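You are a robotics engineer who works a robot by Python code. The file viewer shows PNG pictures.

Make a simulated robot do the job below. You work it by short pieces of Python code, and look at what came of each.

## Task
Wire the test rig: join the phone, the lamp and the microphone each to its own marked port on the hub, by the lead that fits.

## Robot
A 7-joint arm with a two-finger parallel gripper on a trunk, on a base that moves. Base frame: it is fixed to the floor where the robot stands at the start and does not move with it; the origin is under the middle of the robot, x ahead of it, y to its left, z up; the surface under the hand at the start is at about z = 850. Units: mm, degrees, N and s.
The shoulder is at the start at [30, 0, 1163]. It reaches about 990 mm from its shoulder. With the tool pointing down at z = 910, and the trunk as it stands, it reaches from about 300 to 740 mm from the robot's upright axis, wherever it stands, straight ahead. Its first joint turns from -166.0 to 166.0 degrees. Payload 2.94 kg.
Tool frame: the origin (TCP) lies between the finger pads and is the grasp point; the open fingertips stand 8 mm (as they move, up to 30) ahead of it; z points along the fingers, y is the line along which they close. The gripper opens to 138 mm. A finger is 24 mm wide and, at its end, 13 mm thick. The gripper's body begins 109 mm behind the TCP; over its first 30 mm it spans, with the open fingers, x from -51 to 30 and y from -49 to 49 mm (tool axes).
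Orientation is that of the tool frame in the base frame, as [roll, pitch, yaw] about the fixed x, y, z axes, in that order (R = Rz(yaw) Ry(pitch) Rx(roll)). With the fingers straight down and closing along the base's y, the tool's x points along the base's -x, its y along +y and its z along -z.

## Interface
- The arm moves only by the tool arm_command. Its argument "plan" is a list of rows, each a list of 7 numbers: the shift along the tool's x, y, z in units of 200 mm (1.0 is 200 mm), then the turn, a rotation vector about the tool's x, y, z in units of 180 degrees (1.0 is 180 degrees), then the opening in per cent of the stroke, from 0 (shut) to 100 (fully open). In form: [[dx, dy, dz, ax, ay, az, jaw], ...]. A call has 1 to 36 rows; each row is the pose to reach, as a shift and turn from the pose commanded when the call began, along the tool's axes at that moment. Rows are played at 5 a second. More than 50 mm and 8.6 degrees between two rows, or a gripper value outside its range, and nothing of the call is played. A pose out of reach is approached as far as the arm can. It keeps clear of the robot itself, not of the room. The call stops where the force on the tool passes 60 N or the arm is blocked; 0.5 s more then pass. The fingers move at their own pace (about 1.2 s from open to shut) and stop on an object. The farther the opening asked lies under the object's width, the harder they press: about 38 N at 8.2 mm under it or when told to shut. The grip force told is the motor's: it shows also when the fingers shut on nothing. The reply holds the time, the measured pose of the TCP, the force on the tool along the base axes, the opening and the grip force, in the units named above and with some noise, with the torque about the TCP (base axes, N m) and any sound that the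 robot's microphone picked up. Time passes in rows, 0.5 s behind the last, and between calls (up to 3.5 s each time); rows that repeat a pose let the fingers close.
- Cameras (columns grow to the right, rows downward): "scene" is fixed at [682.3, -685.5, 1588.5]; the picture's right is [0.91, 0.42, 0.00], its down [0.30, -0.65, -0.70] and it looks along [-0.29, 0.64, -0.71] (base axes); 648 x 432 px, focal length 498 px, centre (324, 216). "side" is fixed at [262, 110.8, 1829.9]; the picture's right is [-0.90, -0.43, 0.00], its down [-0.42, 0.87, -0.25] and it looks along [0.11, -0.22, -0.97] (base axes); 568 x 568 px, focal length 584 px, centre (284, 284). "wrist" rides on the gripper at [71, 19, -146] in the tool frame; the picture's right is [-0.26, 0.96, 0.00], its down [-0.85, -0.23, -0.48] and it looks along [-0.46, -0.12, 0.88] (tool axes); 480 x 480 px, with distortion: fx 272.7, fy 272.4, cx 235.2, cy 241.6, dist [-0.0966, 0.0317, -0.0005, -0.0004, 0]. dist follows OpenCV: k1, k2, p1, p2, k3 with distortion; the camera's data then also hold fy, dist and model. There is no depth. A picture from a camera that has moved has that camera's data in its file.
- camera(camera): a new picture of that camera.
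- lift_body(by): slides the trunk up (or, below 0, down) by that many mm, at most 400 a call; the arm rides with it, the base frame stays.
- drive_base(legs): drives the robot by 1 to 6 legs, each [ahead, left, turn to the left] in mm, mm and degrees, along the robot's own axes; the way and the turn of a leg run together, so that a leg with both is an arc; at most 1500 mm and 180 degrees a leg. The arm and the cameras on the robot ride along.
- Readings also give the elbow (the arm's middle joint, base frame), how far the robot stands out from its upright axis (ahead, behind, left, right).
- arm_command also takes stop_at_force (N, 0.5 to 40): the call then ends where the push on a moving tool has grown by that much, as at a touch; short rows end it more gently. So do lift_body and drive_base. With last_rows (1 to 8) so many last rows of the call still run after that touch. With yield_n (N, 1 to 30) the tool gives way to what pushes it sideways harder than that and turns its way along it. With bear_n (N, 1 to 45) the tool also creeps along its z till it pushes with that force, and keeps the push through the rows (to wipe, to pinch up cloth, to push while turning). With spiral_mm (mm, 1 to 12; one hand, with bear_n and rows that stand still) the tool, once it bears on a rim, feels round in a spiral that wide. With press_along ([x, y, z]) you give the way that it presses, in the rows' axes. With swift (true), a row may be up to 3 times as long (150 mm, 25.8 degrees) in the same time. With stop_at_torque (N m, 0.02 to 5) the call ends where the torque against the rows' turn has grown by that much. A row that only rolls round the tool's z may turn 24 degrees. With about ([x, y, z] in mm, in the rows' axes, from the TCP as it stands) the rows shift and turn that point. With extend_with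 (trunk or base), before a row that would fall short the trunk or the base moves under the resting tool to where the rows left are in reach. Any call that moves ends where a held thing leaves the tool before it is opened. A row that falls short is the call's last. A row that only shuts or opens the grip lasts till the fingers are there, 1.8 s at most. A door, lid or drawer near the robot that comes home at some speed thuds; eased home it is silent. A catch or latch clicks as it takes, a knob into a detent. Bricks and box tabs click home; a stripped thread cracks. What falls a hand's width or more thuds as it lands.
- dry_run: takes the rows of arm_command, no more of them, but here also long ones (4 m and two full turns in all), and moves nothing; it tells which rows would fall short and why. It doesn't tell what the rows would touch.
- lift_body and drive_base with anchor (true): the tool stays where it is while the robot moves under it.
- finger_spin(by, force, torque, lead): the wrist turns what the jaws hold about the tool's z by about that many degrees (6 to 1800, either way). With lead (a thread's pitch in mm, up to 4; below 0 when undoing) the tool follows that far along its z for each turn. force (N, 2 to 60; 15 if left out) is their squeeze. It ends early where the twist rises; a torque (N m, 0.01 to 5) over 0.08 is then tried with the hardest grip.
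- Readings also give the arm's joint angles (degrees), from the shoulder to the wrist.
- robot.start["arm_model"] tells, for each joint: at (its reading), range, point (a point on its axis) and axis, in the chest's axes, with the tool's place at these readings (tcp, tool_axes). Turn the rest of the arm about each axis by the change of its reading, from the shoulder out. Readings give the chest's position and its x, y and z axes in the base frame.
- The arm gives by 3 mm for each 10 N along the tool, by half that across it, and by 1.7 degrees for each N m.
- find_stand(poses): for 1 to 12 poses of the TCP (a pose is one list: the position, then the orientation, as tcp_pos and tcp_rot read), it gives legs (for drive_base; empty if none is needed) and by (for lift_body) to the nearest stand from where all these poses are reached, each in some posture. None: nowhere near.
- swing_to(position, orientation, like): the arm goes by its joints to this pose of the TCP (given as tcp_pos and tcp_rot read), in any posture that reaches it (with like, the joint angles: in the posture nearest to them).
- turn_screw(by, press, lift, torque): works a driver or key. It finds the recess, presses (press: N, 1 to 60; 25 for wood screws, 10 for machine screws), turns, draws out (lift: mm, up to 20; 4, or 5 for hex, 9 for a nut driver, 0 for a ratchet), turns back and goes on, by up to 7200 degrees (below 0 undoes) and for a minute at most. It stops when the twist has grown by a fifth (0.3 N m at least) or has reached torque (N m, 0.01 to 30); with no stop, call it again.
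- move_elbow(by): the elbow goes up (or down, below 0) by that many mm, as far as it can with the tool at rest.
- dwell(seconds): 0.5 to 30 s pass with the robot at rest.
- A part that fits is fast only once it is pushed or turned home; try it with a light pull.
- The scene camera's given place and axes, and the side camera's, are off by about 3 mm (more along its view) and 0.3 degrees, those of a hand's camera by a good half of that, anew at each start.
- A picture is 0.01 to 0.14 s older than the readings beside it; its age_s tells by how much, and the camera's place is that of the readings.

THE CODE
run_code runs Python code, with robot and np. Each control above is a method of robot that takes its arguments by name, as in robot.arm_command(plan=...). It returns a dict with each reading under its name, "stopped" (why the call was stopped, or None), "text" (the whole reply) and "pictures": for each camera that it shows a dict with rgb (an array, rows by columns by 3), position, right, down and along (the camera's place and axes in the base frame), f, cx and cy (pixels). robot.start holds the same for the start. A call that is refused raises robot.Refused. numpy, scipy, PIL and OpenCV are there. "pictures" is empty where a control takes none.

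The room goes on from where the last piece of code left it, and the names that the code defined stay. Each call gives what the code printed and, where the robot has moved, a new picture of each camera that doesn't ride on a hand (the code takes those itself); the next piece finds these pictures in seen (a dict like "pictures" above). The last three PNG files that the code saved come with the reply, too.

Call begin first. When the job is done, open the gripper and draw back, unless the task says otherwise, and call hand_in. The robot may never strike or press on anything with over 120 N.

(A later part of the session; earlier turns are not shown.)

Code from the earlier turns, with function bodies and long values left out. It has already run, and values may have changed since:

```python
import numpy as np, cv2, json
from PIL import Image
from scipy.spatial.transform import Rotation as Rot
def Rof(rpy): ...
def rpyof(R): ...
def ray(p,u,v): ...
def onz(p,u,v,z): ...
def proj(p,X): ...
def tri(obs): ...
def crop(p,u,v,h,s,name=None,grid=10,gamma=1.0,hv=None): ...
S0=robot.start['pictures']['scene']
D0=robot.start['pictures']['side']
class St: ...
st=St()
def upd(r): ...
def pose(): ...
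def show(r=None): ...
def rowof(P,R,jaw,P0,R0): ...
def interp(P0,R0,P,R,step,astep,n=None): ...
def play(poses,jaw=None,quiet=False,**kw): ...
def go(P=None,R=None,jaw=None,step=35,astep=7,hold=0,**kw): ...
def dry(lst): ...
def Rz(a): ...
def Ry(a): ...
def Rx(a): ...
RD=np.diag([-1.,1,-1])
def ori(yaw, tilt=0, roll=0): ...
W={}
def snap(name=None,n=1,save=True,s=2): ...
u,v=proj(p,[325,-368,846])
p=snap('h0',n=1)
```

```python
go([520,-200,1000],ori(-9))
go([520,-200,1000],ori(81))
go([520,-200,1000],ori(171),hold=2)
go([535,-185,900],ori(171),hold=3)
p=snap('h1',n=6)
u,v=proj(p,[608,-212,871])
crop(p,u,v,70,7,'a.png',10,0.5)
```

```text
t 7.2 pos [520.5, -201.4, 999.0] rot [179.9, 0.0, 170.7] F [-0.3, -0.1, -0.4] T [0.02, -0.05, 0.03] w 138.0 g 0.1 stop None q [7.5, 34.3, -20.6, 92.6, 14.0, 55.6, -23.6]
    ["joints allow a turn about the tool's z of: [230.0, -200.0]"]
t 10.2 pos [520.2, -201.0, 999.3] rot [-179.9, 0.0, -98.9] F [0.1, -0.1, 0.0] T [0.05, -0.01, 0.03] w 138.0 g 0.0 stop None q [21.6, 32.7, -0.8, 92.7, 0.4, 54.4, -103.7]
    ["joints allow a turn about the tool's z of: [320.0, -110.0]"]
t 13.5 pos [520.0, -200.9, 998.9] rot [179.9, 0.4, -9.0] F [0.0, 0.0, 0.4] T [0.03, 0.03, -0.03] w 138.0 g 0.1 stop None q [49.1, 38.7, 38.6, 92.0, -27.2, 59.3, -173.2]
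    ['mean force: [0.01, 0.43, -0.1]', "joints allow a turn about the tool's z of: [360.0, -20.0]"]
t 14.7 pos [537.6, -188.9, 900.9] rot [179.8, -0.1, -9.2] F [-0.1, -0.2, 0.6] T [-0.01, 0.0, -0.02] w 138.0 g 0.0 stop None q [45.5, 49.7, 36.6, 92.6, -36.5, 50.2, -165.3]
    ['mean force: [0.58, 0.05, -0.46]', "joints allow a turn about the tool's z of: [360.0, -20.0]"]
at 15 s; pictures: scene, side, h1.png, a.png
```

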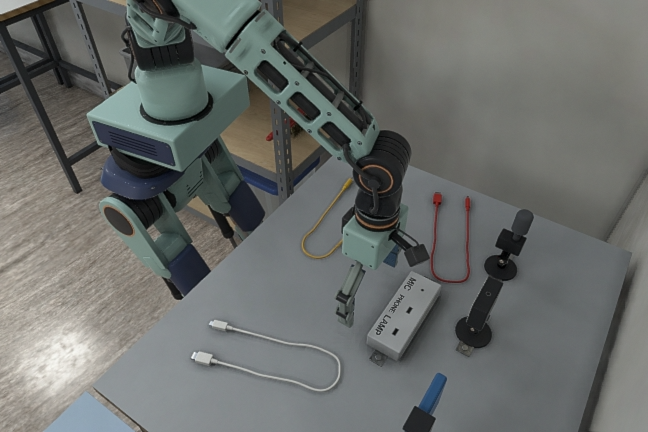

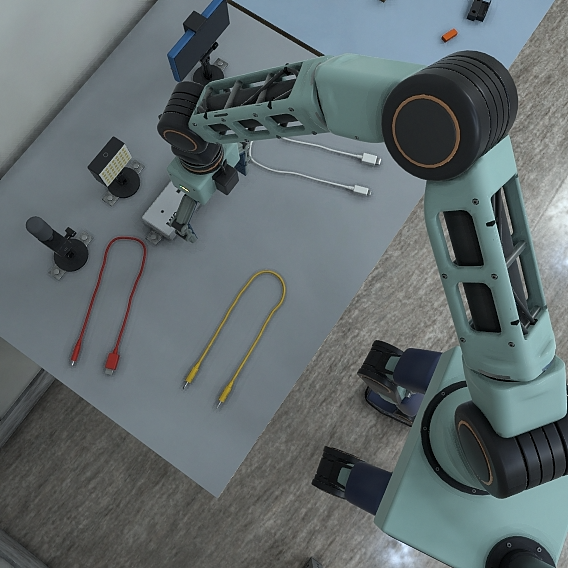

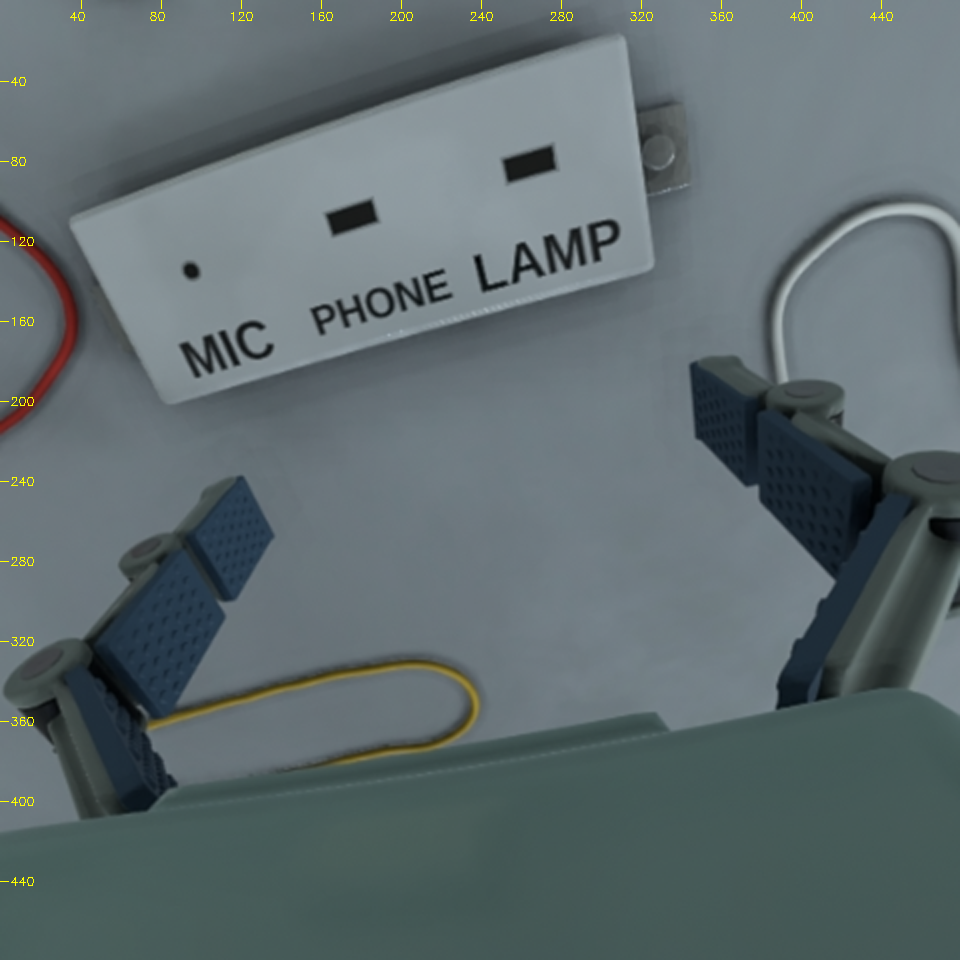

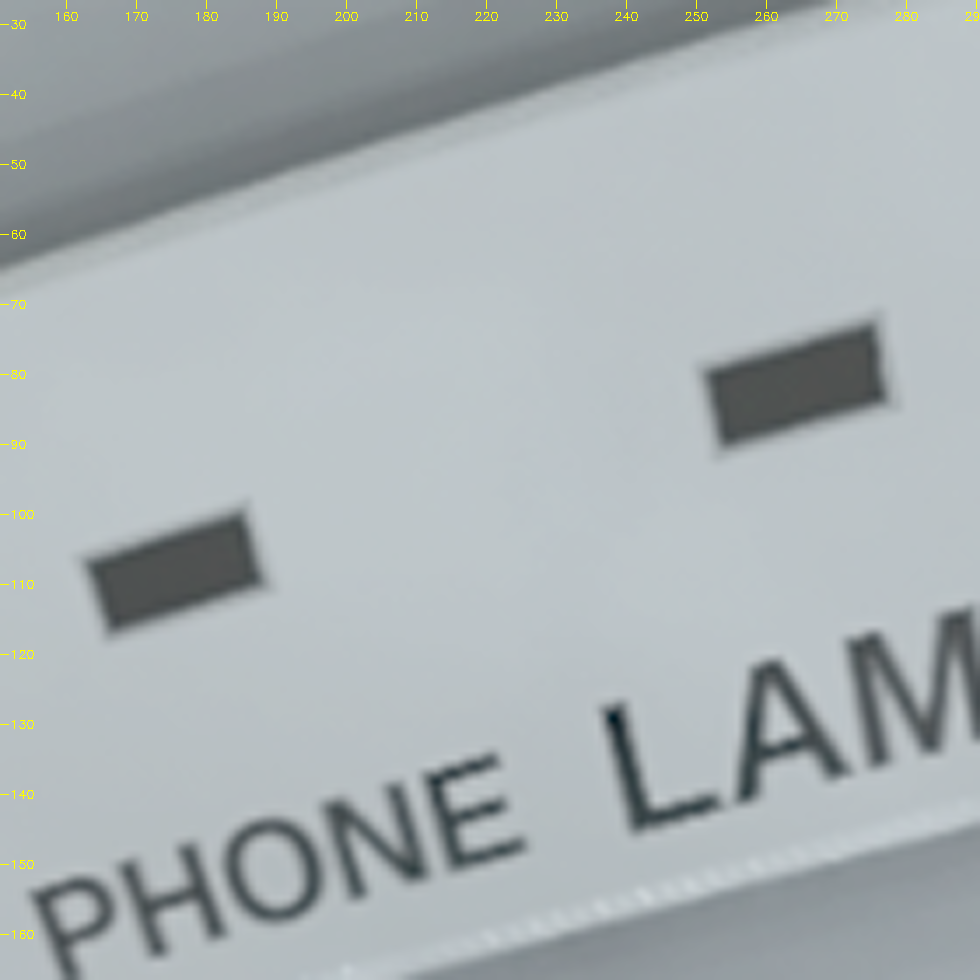

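```python
def stretch(p,u,v,h,s,lo,hi,name=None,hv=None,grid=5):
    q=dict(p);q['rgb']=np.clip((p['rgb'].astype(float)-lo)/(hi-lo)*255,0,255).astype(np.uint8)
    return crop(q,u,v,h,s,name,grid,hv=hv)
print(p['rgb'][76:88,250:280,1])
for i in range(3):
    show(upd(robot.dwell(seconds=1))); print(st.r['robot x, y, heading'],st.r['chest position'])
print(st.P,rpyof(st.R))
go([535,-185,872],ori(171),hold=3)
p=snap('h2',n=8,save=False)
ims=[]
for X in ([611,-187,871],[603,-237,871]):
    u,v=proj(p,X); ims.append(stretch(p,u,v,25,10,10,60))
Image.fromarray(np.hstack(ims)).save('a.png')
```

```text
[[150 150 150 149 148 146 142 138 131 123 114 102  92  75  62  51  36  27  25  25  27  27  27  27  26  26  60 115 141 150]
 [150 148 145 140 134 127 120 109  93  81  67  54  44  35  28  25  24  26  27  27  27  28  27  28  27  23  51 110 135 149]
 [138 130 123 118 110  90  71  57  46  38  32  26  25  26  26  27  27  26  27  27  27  27  27  27  27  25  50 108 130 148]
 [125 107  85  66  54  40  31  26  25  25  26  26  27  27  28  27  27  27  27  27  27  27  28  27  27  25  50 106 126 148]
 [125  85  45  28  25  24  25  26  27  27  27  27  27  28  27  27  27  27  27  27  27  27  28  27  27  24  45  96 122 145]
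 [132  91  44  24  25  26  27  27  27  28  27  27  28  27  28  27  27  27  27  27  27  27  27  27  27  25  37  81 119 140]
 [140 105  56  28  26  27  27  27  28  27  27  27  27  28  27  27  27  27  27  27  27  27  27  27  26  24  30  69 116 136]
 [143 116  65  28  26  27  28  27  27  28  27  28  27  27  28  27  27  27  27  27  26  27  27  27  24  23  26  61 114 131]
 [146 124  73  31  26  27  27  28  28  27  27  27  27  27  28  27  28  27  26  26  26  26  27  29  32  42  53  75 112 126]
 [148 130  86  40  25  27  27  28  28  27  27  27  27  28  27  27  26  25  25  28  34  40  49  62  75  93 110 118 124 130]
 [150 136 101  50  26  26  27  27  27  27  27  27  26  26  24  26  29  40  48  58  72  86  99 113 123 130 136 142 145 148]
 [150 140 112  57  26  26  27  26  27  26  26  25  26  30  41  54  65  84  99 107 117 127 135 140 145 147 148 150 150 150]]
t 15.7 pos [537.5, -188.8, 901.2] rot [179.8, -0.1, -9.2] F [-0.4, 0.7, -0.3] T [0.0, 0.0, 0.01] w 138.0 g 0.0 stop None q [45.5, 49.6, 36.6, 92.6, -36.5, 50.2, -165.3]
    ['mean force: [-0.03, -0.08, -0.26]']
[-1.4, -1.3, 0.1] [0.8, -0.7, 1163.7]
t 16.7 pos [537.5, -188.8, 901.2] rot [179.8, -0.1, -9.2] F [0.6, 0.5, -0.4] T [0.03, -0.03, -0.01] w 138.0 g 0.0 stop None q [45.5, 49.6, 36.6, 92.6, -36.5, 50.2, -165.3]
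    ['mean force: [0.17, -0.08, 0.26]']
[-1.4, -1.3, 0.1] [0.8, -0.7, 1163.7]
t 17.7 pos [537.5, -188.8, 901.2] rot [179.8, -0.1, -9.2] F [-0.4, 0.2, -0.4] T [0.01, -0.01, 0.01] w 138.0 g 0.1 stop None q [45.5, 49.6, 36.6, 92.6, -36.5, 50.2, -165.3]
    ['mean force: [0.2, -0.15, 0.03]']
[-1.4, -1.3, 0.1] [0.8, -0.7, 1163.7]
[ 535. -185.  900.] [180.   0.  -9.]
t 18.7 pos [535.9, -187.7, 873.2] rot [179.8, -0.1, -9.2] F [0.0, 0.8, 0.2] T [0.0, -0.05, -0.01] w 138.0 g 0.0 stop None q [44.4, 52.3, 34.9, 92.6, -38.2, 47.5, -164.2]
    ['mean force: [0.04, -0.03, -0.85]', "joints allow a turn about the tool's z of: [360.0, -20.0]"]
at 19 s; pictures: scene, side, a.png
```

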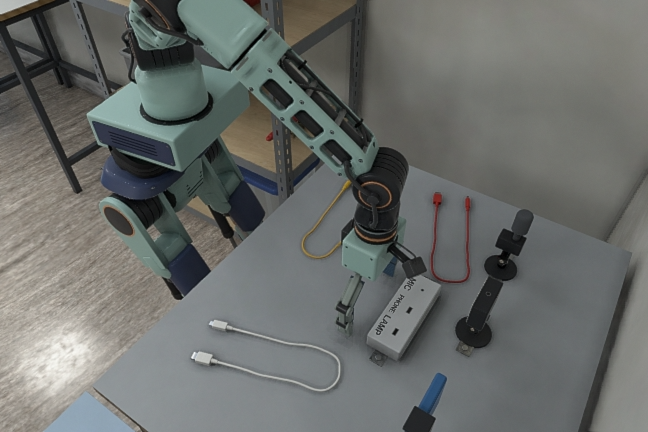

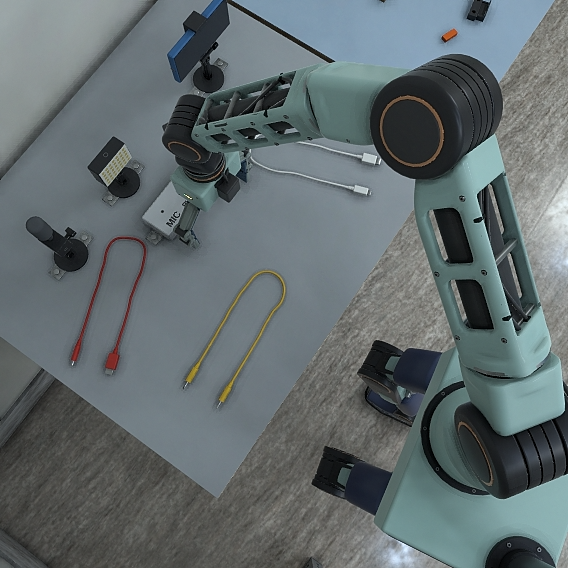

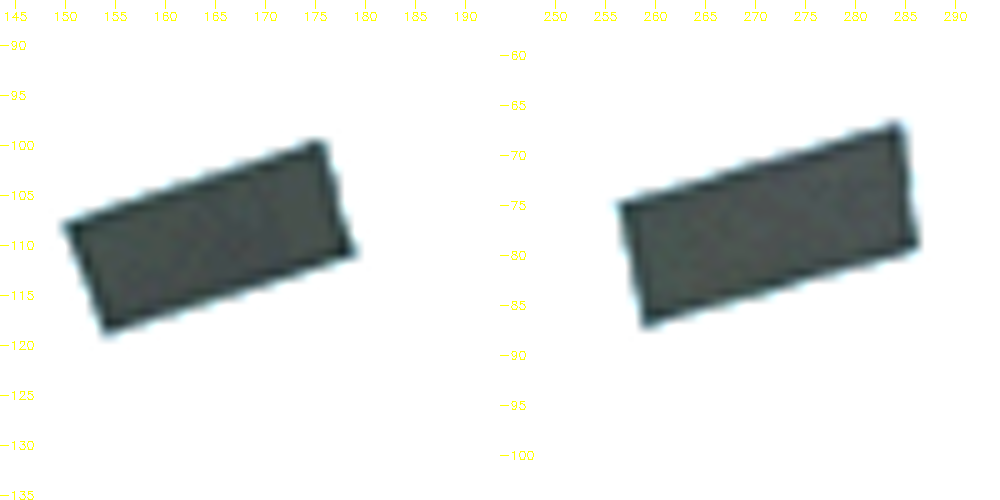

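```python
go([520,-185,1000],ori(171),quiet=True)
go([500,-120,1020],ori(81),quiet=True)
go([460,0,1020],ori(-9),quiet=True)
go([430,100,900],ori(-9),hold=3)
p=snap('y1',n=4)
go([430,100,1000],ori(-9),quiet=True)
go([620,135,1000],ori(-9),quiet=True)
go([620,135,900],ori(-9),hold=3)
p=snap('r1',n=4)
```

```text
t 27.7 pos [430.9, 98.0, 901.3] rot [179.9, 0.1, 170.9] F [-0.7, 0.9, -0.2] T [0.04, 0.01, -0.03] w 138.0 g 0.0 stop None q [-6.0, 30.1, 9.2, 120.2, -9.2, 30.4, 31.1]
    ['mean force: [0.03, 0.44, -0.43]', "joints allow a turn about the tool's z of: [200.0, -250.0]"]
t 31.6 pos [621.2, 135.6, 899.9] rot [180.0, -0.1, 170.9] F [0.0, 0.0, 0.1] T [0.0, -0.01, -0.01] w 138.0 g 0.2 stop None q [-7.1, 52.8, 9.7, 74.6, -9.6, 53.4, 27.9]
    ['mean force: [-0.17, 0.36, -0.44]', "joints allow a turn about the tool's z of: [180.0, -230.0]"]
at 32 s; pictures: scene, side, y1.png, r1.png
```

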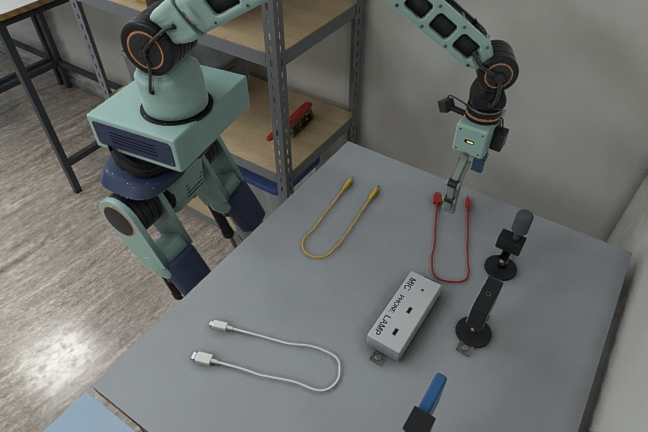

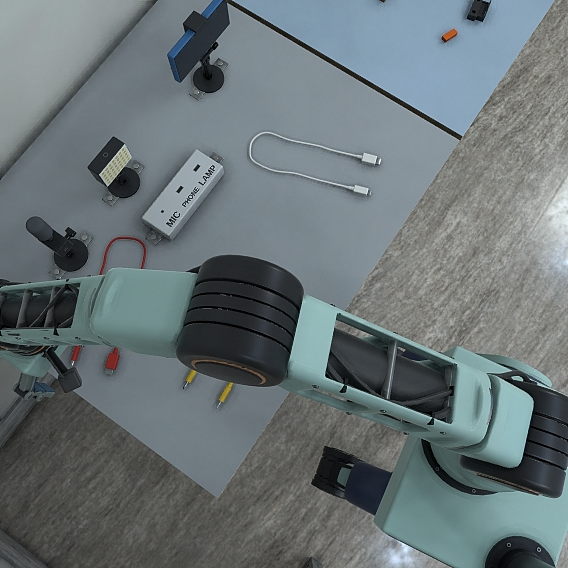

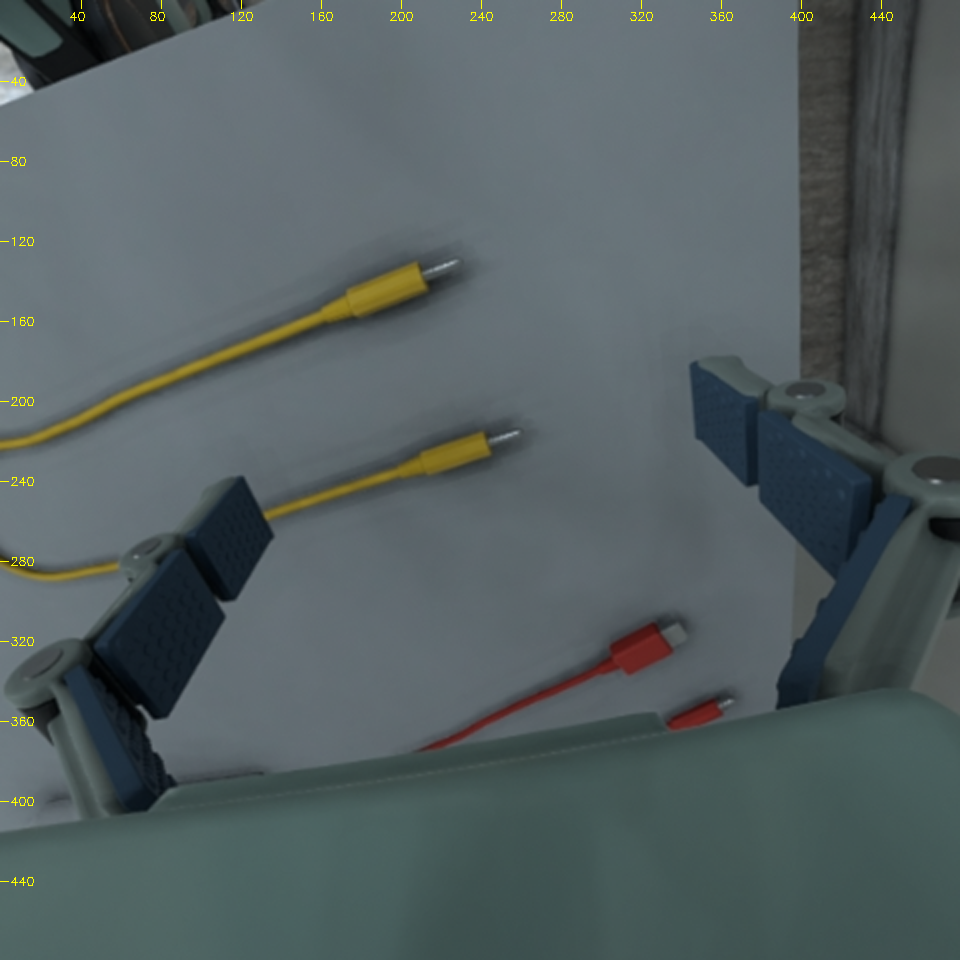

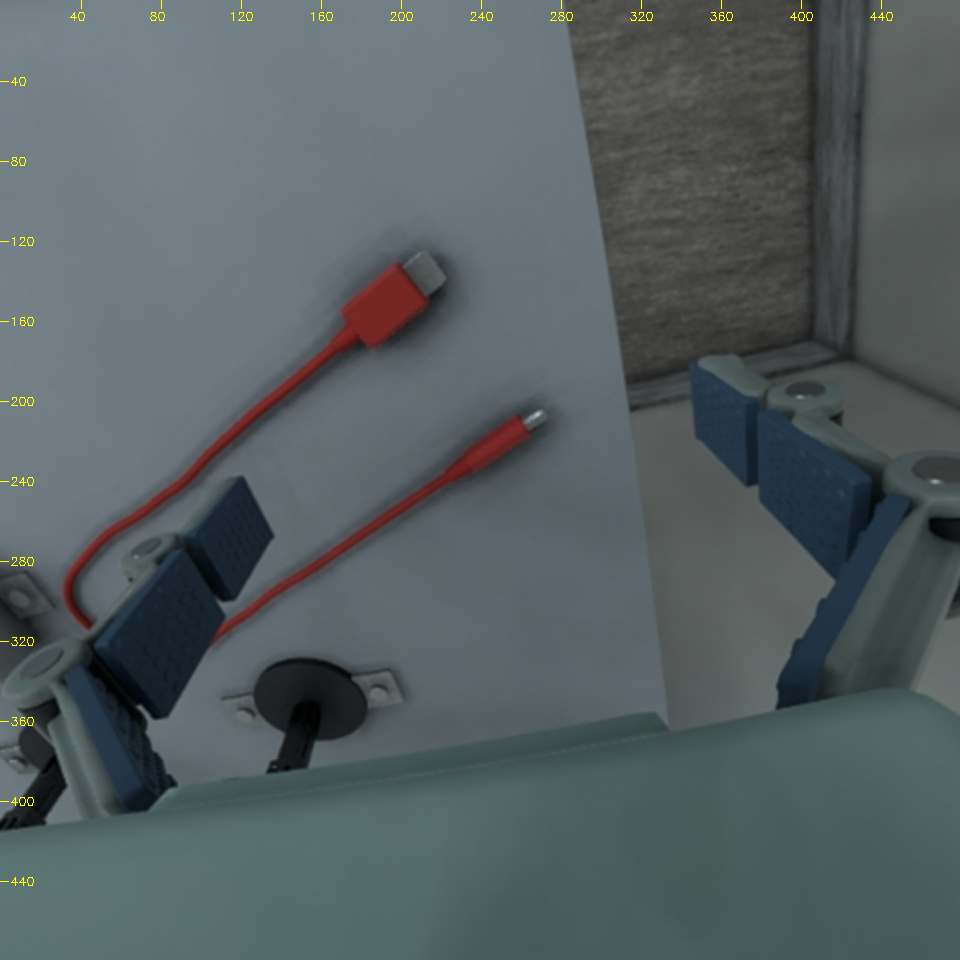

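```python
go([600,120,1000],ori(-9),quiet=True)
go([600,0,1000],ori(-9,45),quiet=True)
go([640,0,945],ori(-9,50),hold=3)
p=snap('m1',n=4)
crop(p,240,240,80,6,'a.png',10,0.6)
```

```text
t 35.8 pos [641.7, -2.7, 944.4] rot [179.9, 49.9, 171.0] F [0.0, -0.1, -0.4] T [0.0, -0.01, 0.02] w 138.0 g 0.0 stop None q [-41.5, 47.4, -44.5, 121.0, -17.7, -27.7, 49.9]
    ['mean force: [0.34, -0.18, -0.35]', "joints allow a turn about the tool's z of: [290.0, -310.0]"]
at 36 s; pictures: scene, side, m1.png, a.png
```

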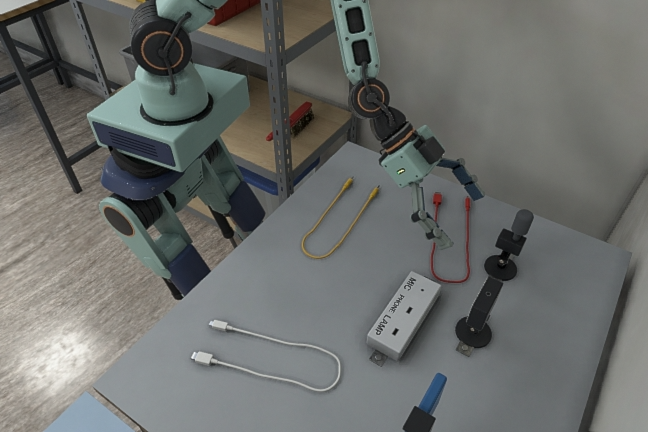

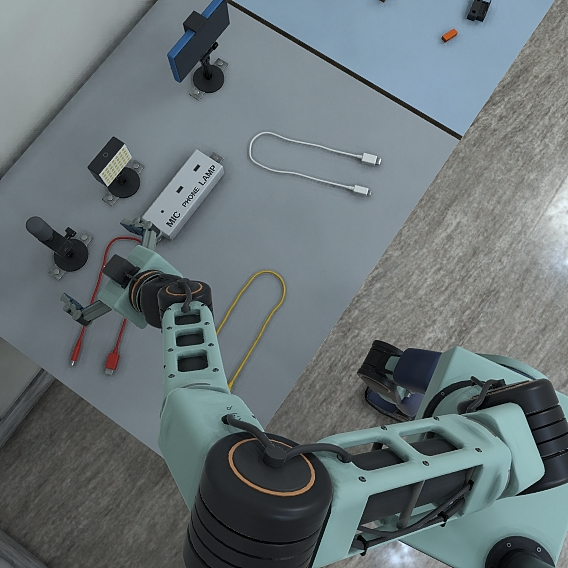

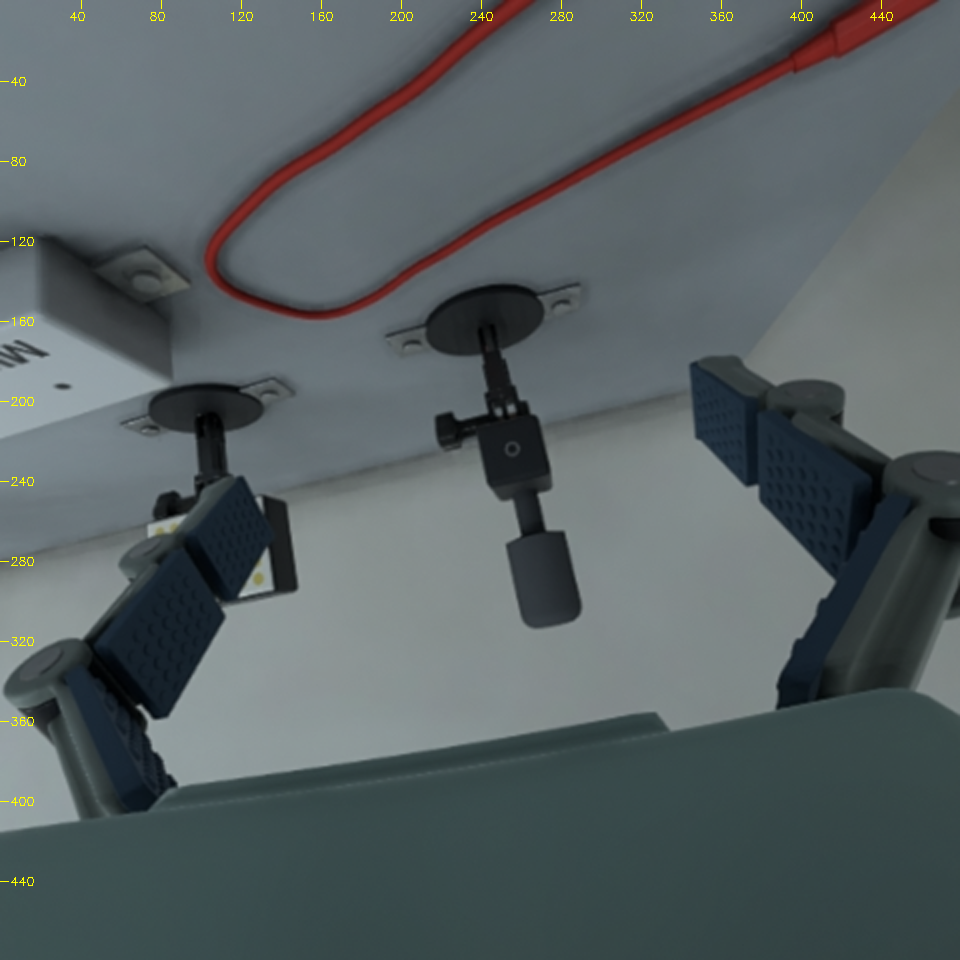

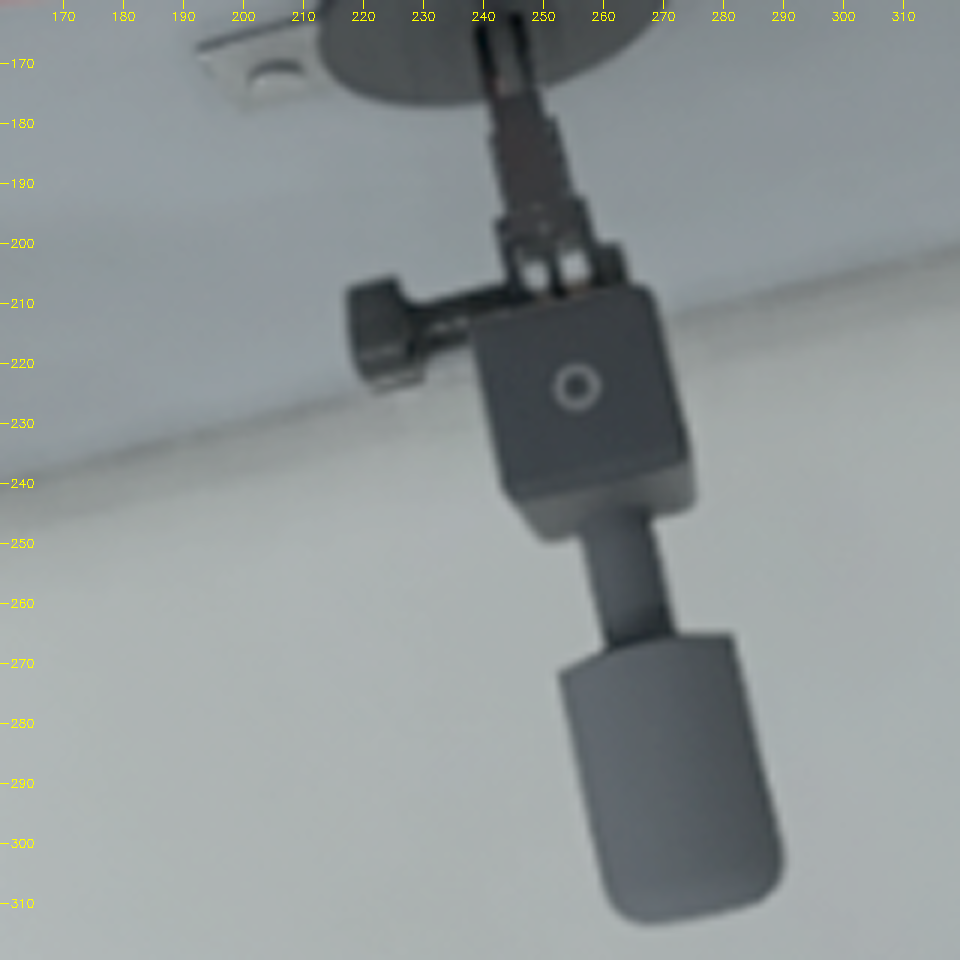

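```python
print(st.r['elbow'])
print('wall foot y1',[onz(W['y1'],*uv,0) for uv in [(424,40),(424,200)]])
print('wall foot r1',[onz(W['r1'],*uv,0) for uv in [(405,30),(405,168),(320,192)]])
print('side floor',[onz(D0,*uv,0) for uv in [(45,368),(0,420),(0,530),(45,568)]])
print('shelf posts',onz(S0,350,140,842),onz(S0,283,195,842))
go([680,-6,925],ori(-9,55),hold=3)
print(st.r['elbow'])
p=snap('m2',n=4)
crop(p,250,250,80,6,'a.png',10,0.6)
```

```text
[257.5, 169.4, 1387.9]
wall foot y1 [array([448.91, 767.61,   0.  ]), array([1023.6 ,  698.82,    0.  ])]
wall foot r1 [array([586.81, 750.42,   0.  ]), array([1043.15,  677.65,    0.  ]), array([1002.37,  335.31,    0.  ])]
side floor [array([1020.83,  251.74,    0.  ]), array([1062.14,  446.56,    0.  ]), array([893.2 , 712.48,   0.  ]), array([721.47, 743.27,   0.  ])]
shelf posts [323.6  252.59 842.  ] [266.31   6.09 842.  ]
t 36.9 pos [680.9, -9.5, 924.1] rot [-179.6, 54.8, 171.4] F [0.2, 0.7, 0.3] T [0.02, 0.0, -0.02] w 138.0 g 0.1 stop None q [-40.0, 56.3, -44.6, 115.0, -11.0, -32.7, 49.1]
    ['mean force: [0.3, 0.08, 0.28]', "joints allow a turn about the tool's z of: [290.0, -300.0]"]
[287.1, 183.1, 1342.2]
at 37 s; pictures: scene, side, m2.png, a.png
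```

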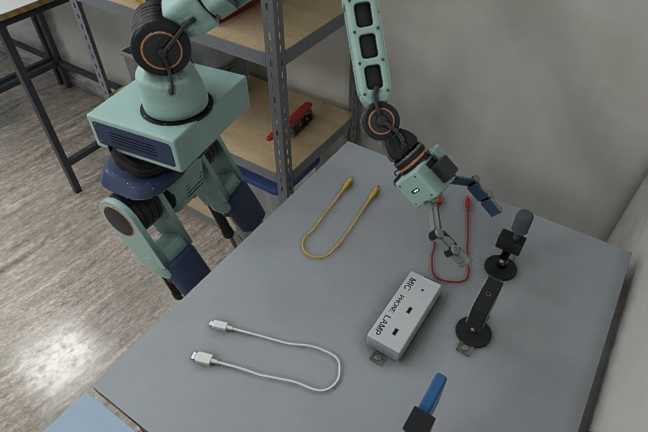

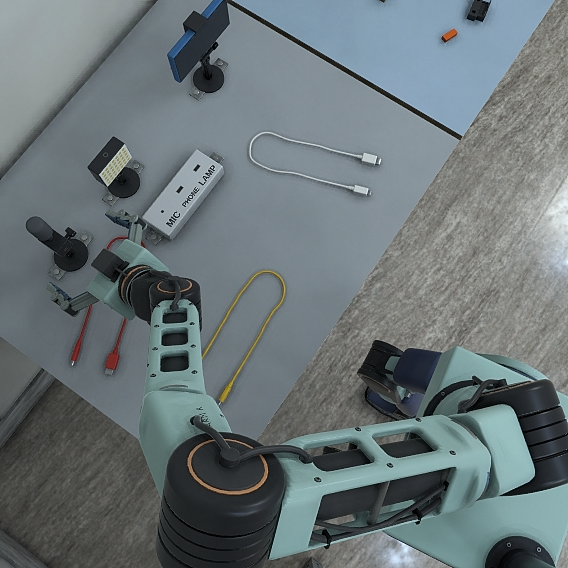

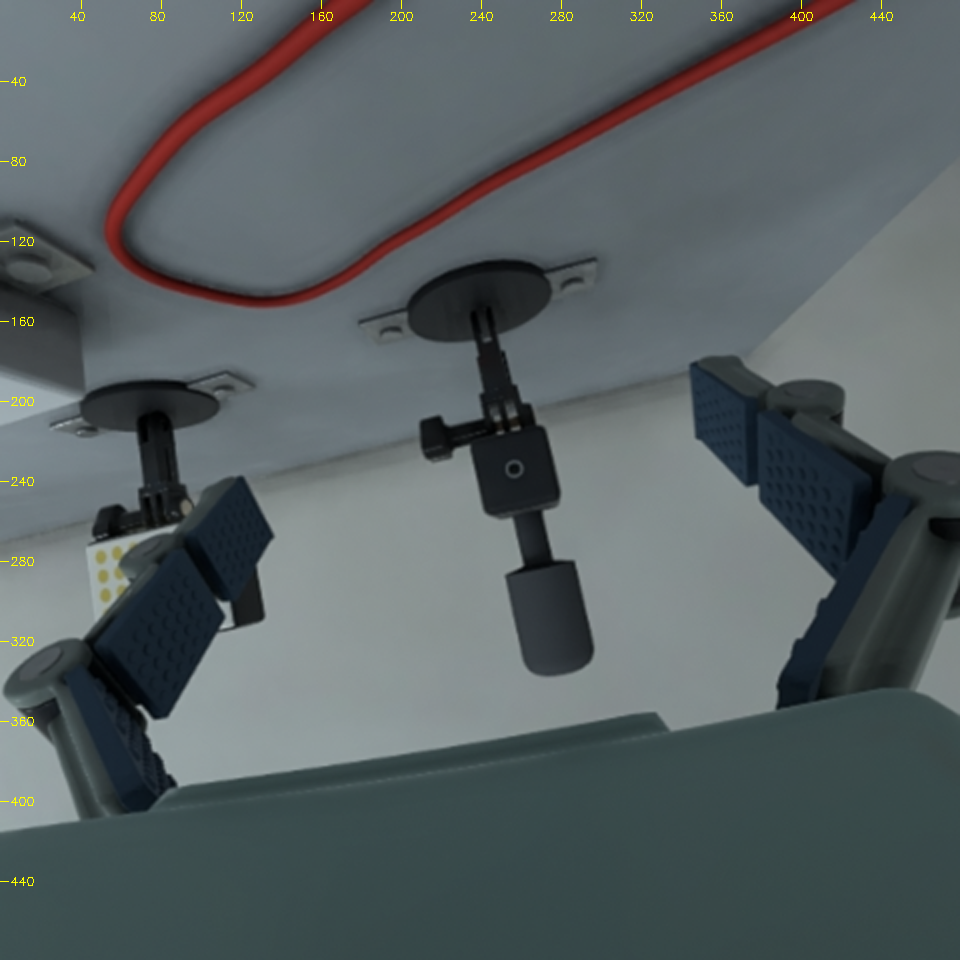

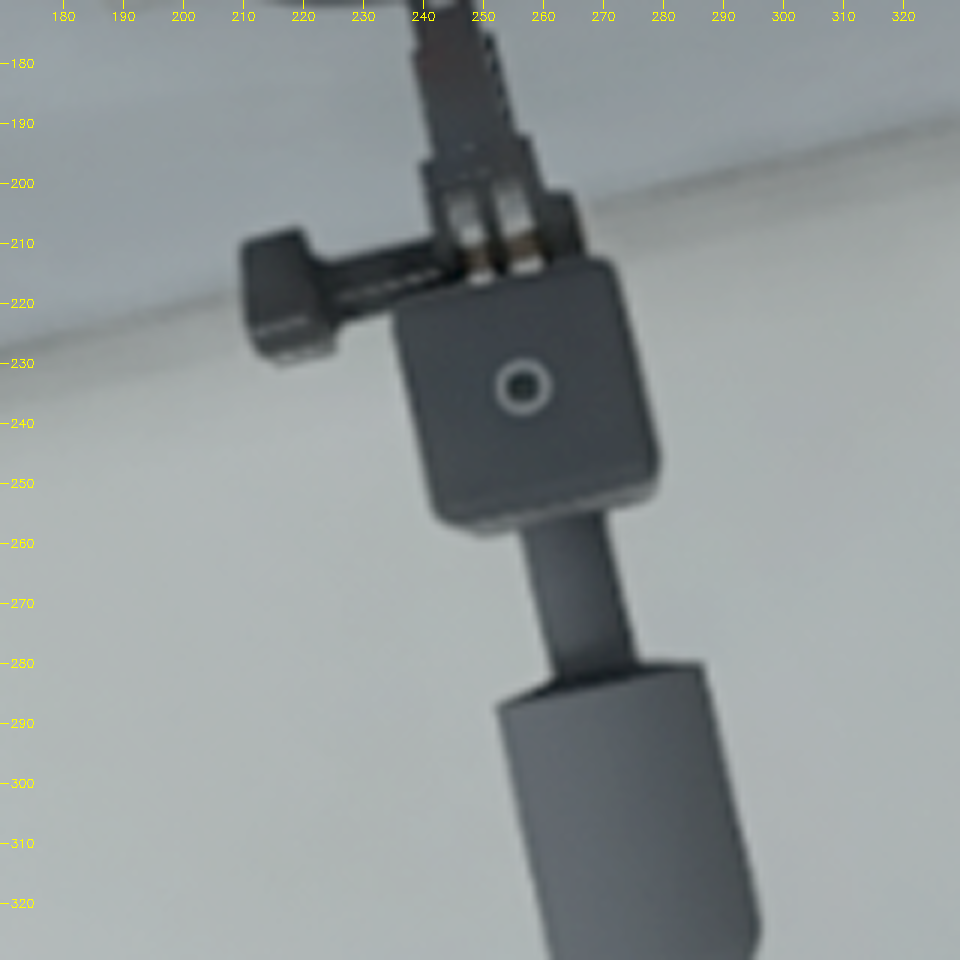

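```python
print(tri([(W['m1'],255.3,223.8),(W['m2'],256.6,233.8),(D0,65.5,248.5)]))
go([660,20,945],ori(-9,50),quiet=True)
go([700,45,935],ori(-45,48),hold=3)
print(st.r['elbow'])
p=snap('m3',n=4)
go([690,30,1030],ori(-25,30),quiet=True)
go([690,-10,1030],ori(-9,20),hold=3)
p=snap('m4',n=4)
```

```text
(array([709.03,  -0.95, 923.15]), array([1.03, 0.11, 0.92]))
t 39.8 pos [699.6, 41.5, 932.6] rot [179.9, 48.1, 134.8] F [0.4, -0.8, 0.3] T [-0.04, 0.04, 0.0] w 138.0 g 0.0 stop None q [-54.1, 68.6, -56.3, 87.4, 10.2, 23.7, 68.4]
    ['mean force: [0.25, 0.1, 0.17]', "joints allow a turn about the tool's z of: [140.0, -290.0]"]
[253.0, 259.0, 1276.7]
t 42.3 pos [691.6, -12.9, 1030.0] rot [180.0, 19.8, 170.9] F [0.2, -0.2, 0.0] T [0.01, -0.01, 0.02] w 138.0 g 0.1 stop None q [-10.7, 38.7, -16.0, 81.3, 10.6, 41.6, 2.2]
    ['mean force: [-0.16, 0.24, 0.12]', "joints allow a turn about the tool's z of: [200.0, -210.0]"]
at 42 s; pictures: scene, side, m3.png, m4.png
```

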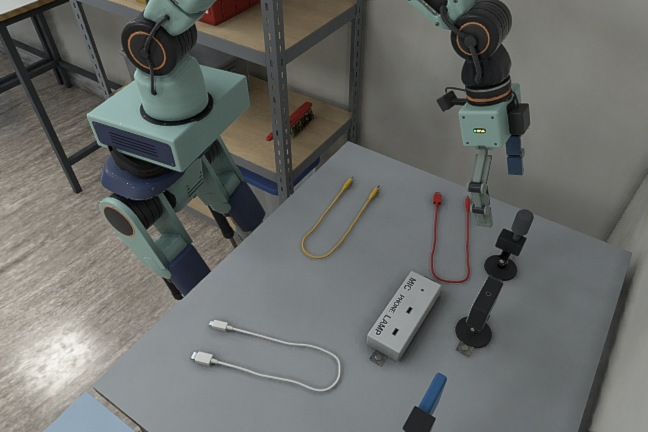

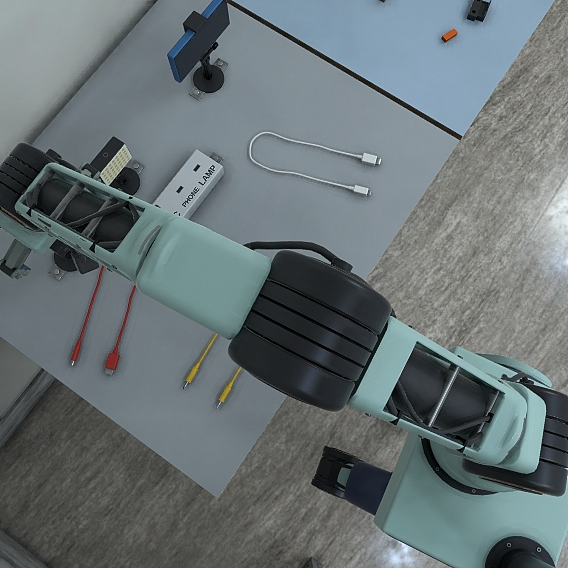

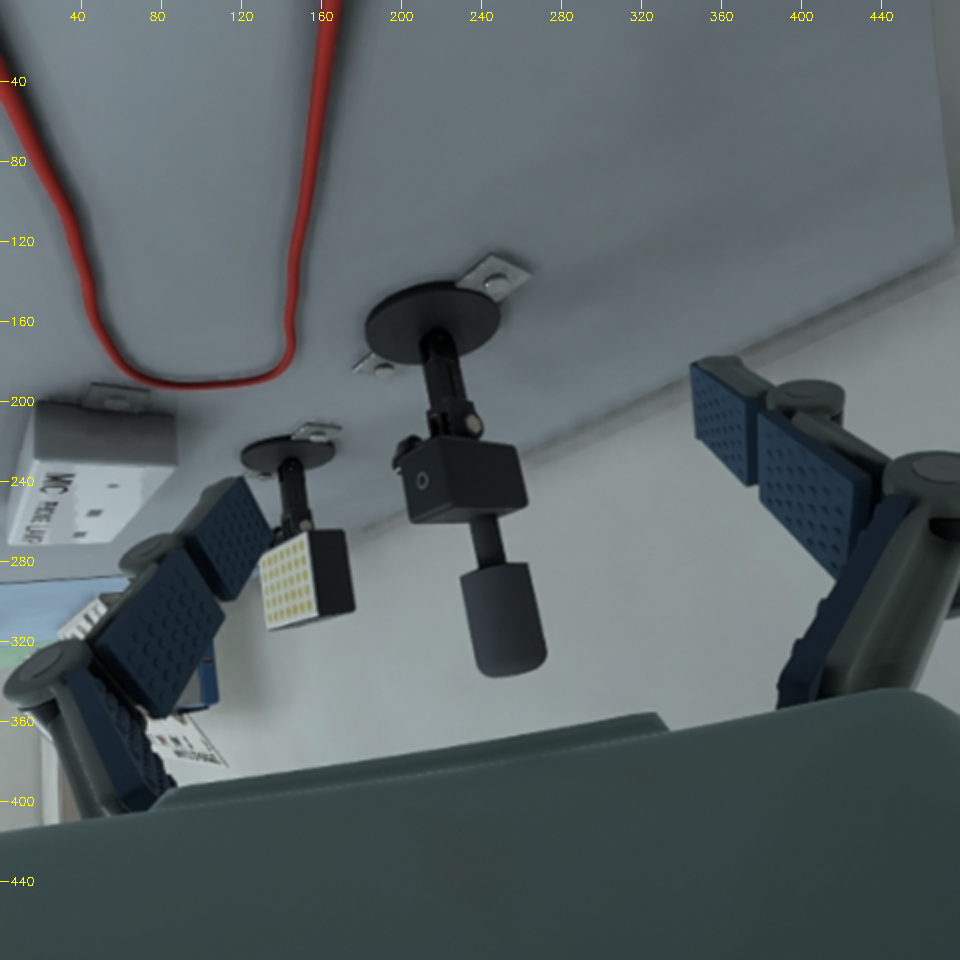

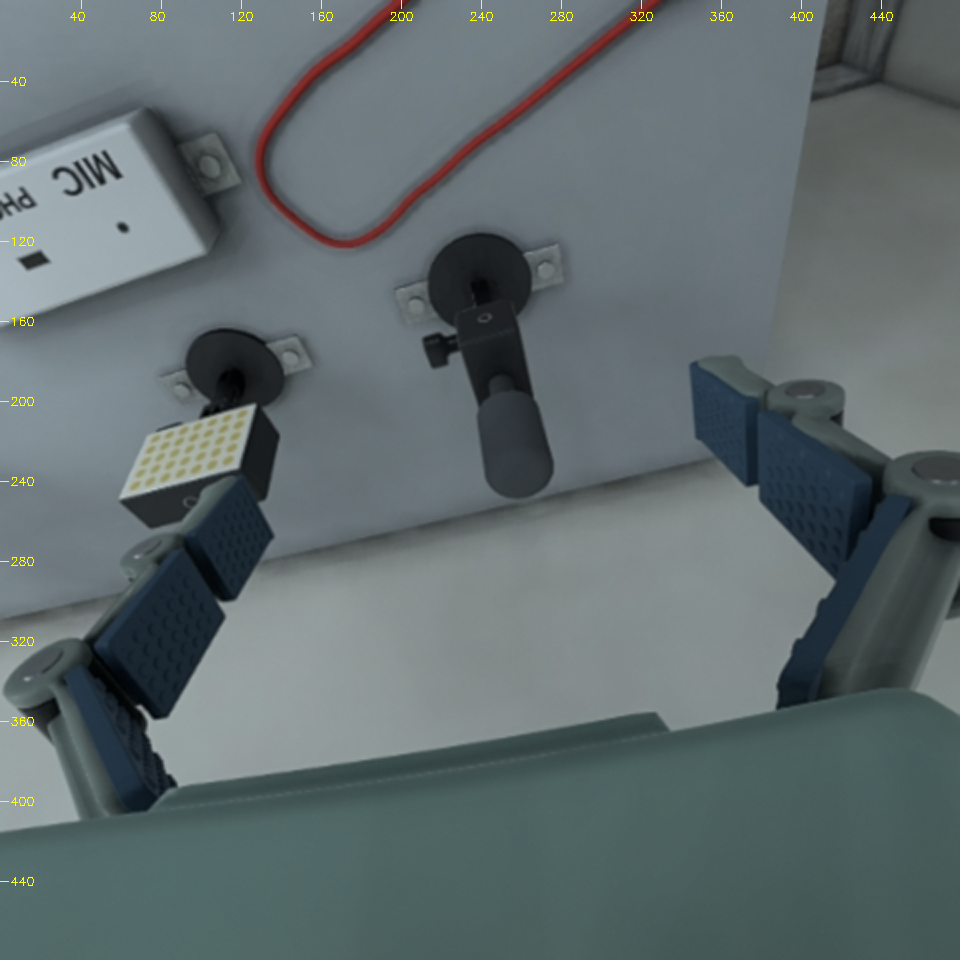

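```python
print('mic top',tri([(S0,524.5,216),(D0,35,225)]))
go([680,-10,1060],ori(-9,20),quiet=True)
go([700,-165,1060],ori(-9,10),quiet=True)
go([725,-165,1000],ori(-9,10),hold=3)
p=snap('l1',n=4)
go([660,-230,1040],ori(-25,25),quiet=True)
go([640,-290,1020],ori(-50,40),hold=3)
p=snap('p1',n=4)
```

```text
mic top (array([742.57,  -4.22, 985.75]), array([2.43, 2.43]))
t 45.5 pos [723.7, -167.1, 1000.8] rot [-180.0, 10.0, 171.0] F [0.4, 0.6, -0.9] T [0.01, 0.0, 0.02] w 138.0 g 0.0 stop None q [8.5, 57.1, -13.0, 49.4, 13.2, 64.5, -10.4]
    ['mean force: [0.54, -0.09, -0.22]', "joints allow a turn about the tool's z of: [190.0, -180.0]"]
t 48.6 pos [639.4, -291.9, 1021.0] rot [-179.9, 40.0, 130.1] F [-0.5, 0.1, 1.0] T [0.01, 0.03, -0.02] w 138.0 g 0.1 stop None q [-11.5, 42.5, -41.1, 96.0, 13.5, 15.5, 24.9]
    ['mean force: [0.04, -0.2, 0.08]', "joints allow a turn about the tool's z of: [190.0, -260.0]"]
at 49 s; pictures: scene, side, l1.png, p1.png
```

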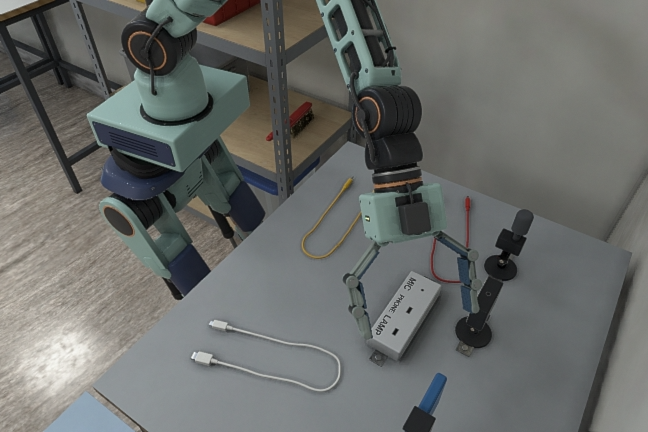

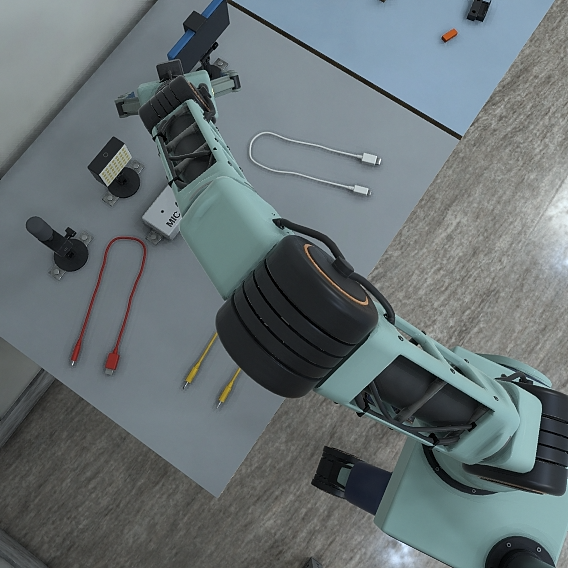

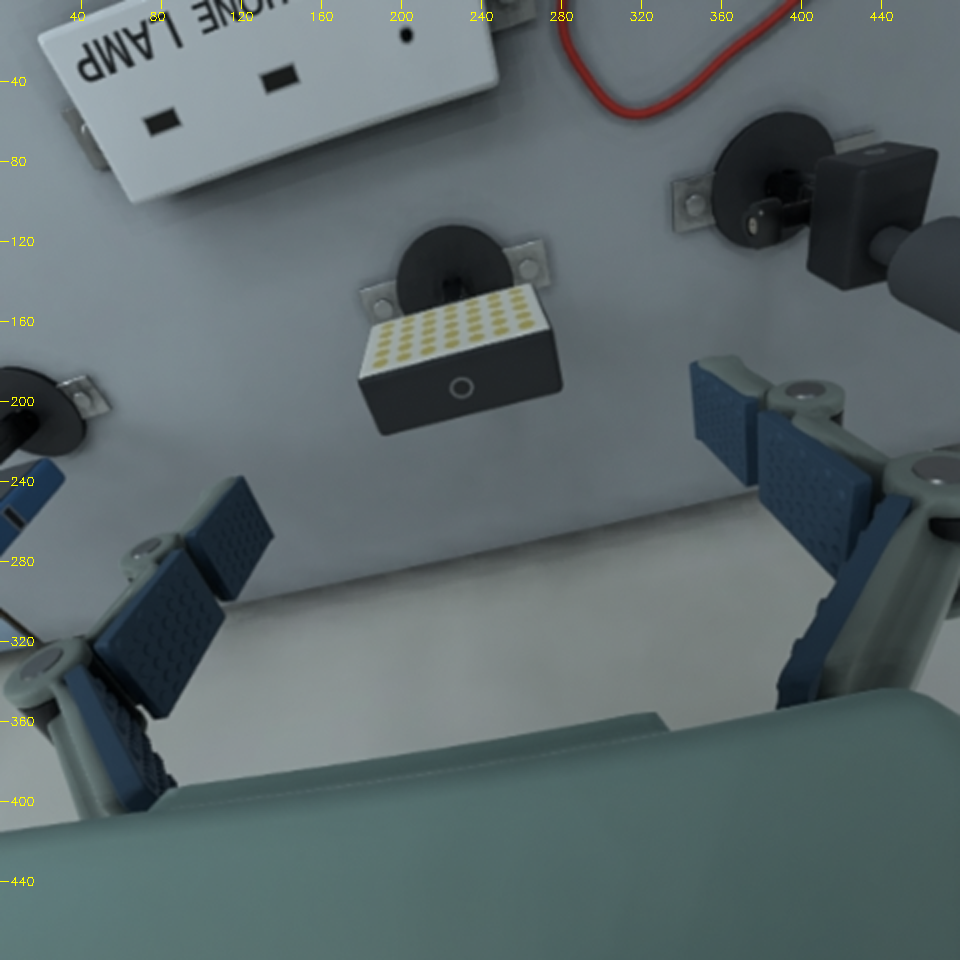

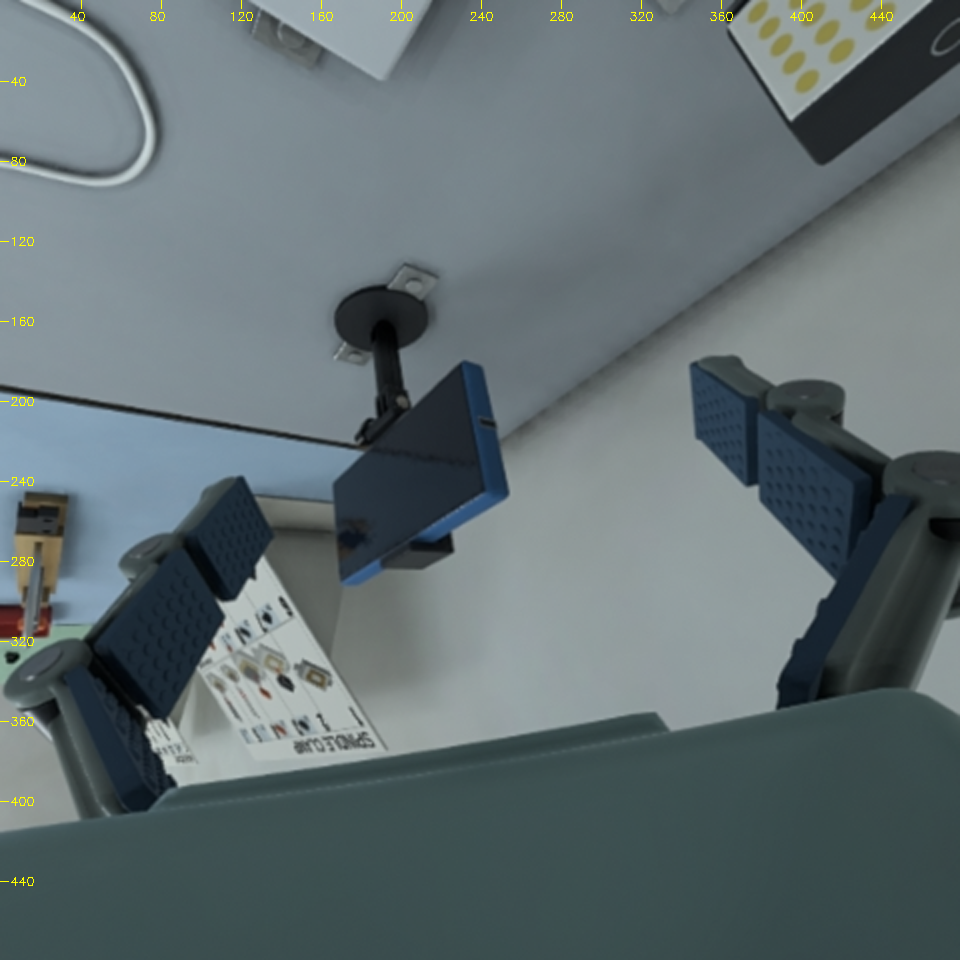

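```python
Xp,e=tri([(W['l1'],6.5,258.5),(W['p1'],243,211)]);print(Xp,e)
crop(W['p1'],240,215,45,10,'b.png',10,0.6)
go([670,-300,1030],ori(-75,40),quiet=True)
go([695,-325,985],ori(-99,42),hold=3)
print(st.r['elbow'])
p=snap('p2',n=4)
crop(p,*proj(p,Xp),60,8,'a.png',10,0.6)
```

```text
[ 686.97 -348.72  967.19] [1.08 1.08]
t 51.6 pos [693.6, -326.3, 986.4] rot [179.9, 42.0, 81.1] F [0.1, -0.1, 0.3] T [0.03, 0.0, 0.01] w 138.0 g 0.4 stop None q [1.5, 82.1, -61.3, 24.3, 18.9, 77.8, 82.4]
    ['mean force: [0.34, 0.41, -0.09]', "joints allow a turn about the tool's z of: [90.0, -260.0]"]
[387.7, -40.2, 1193.9]
at 52 s; pictures: scene, side, b.png, p2.png, a.png
```

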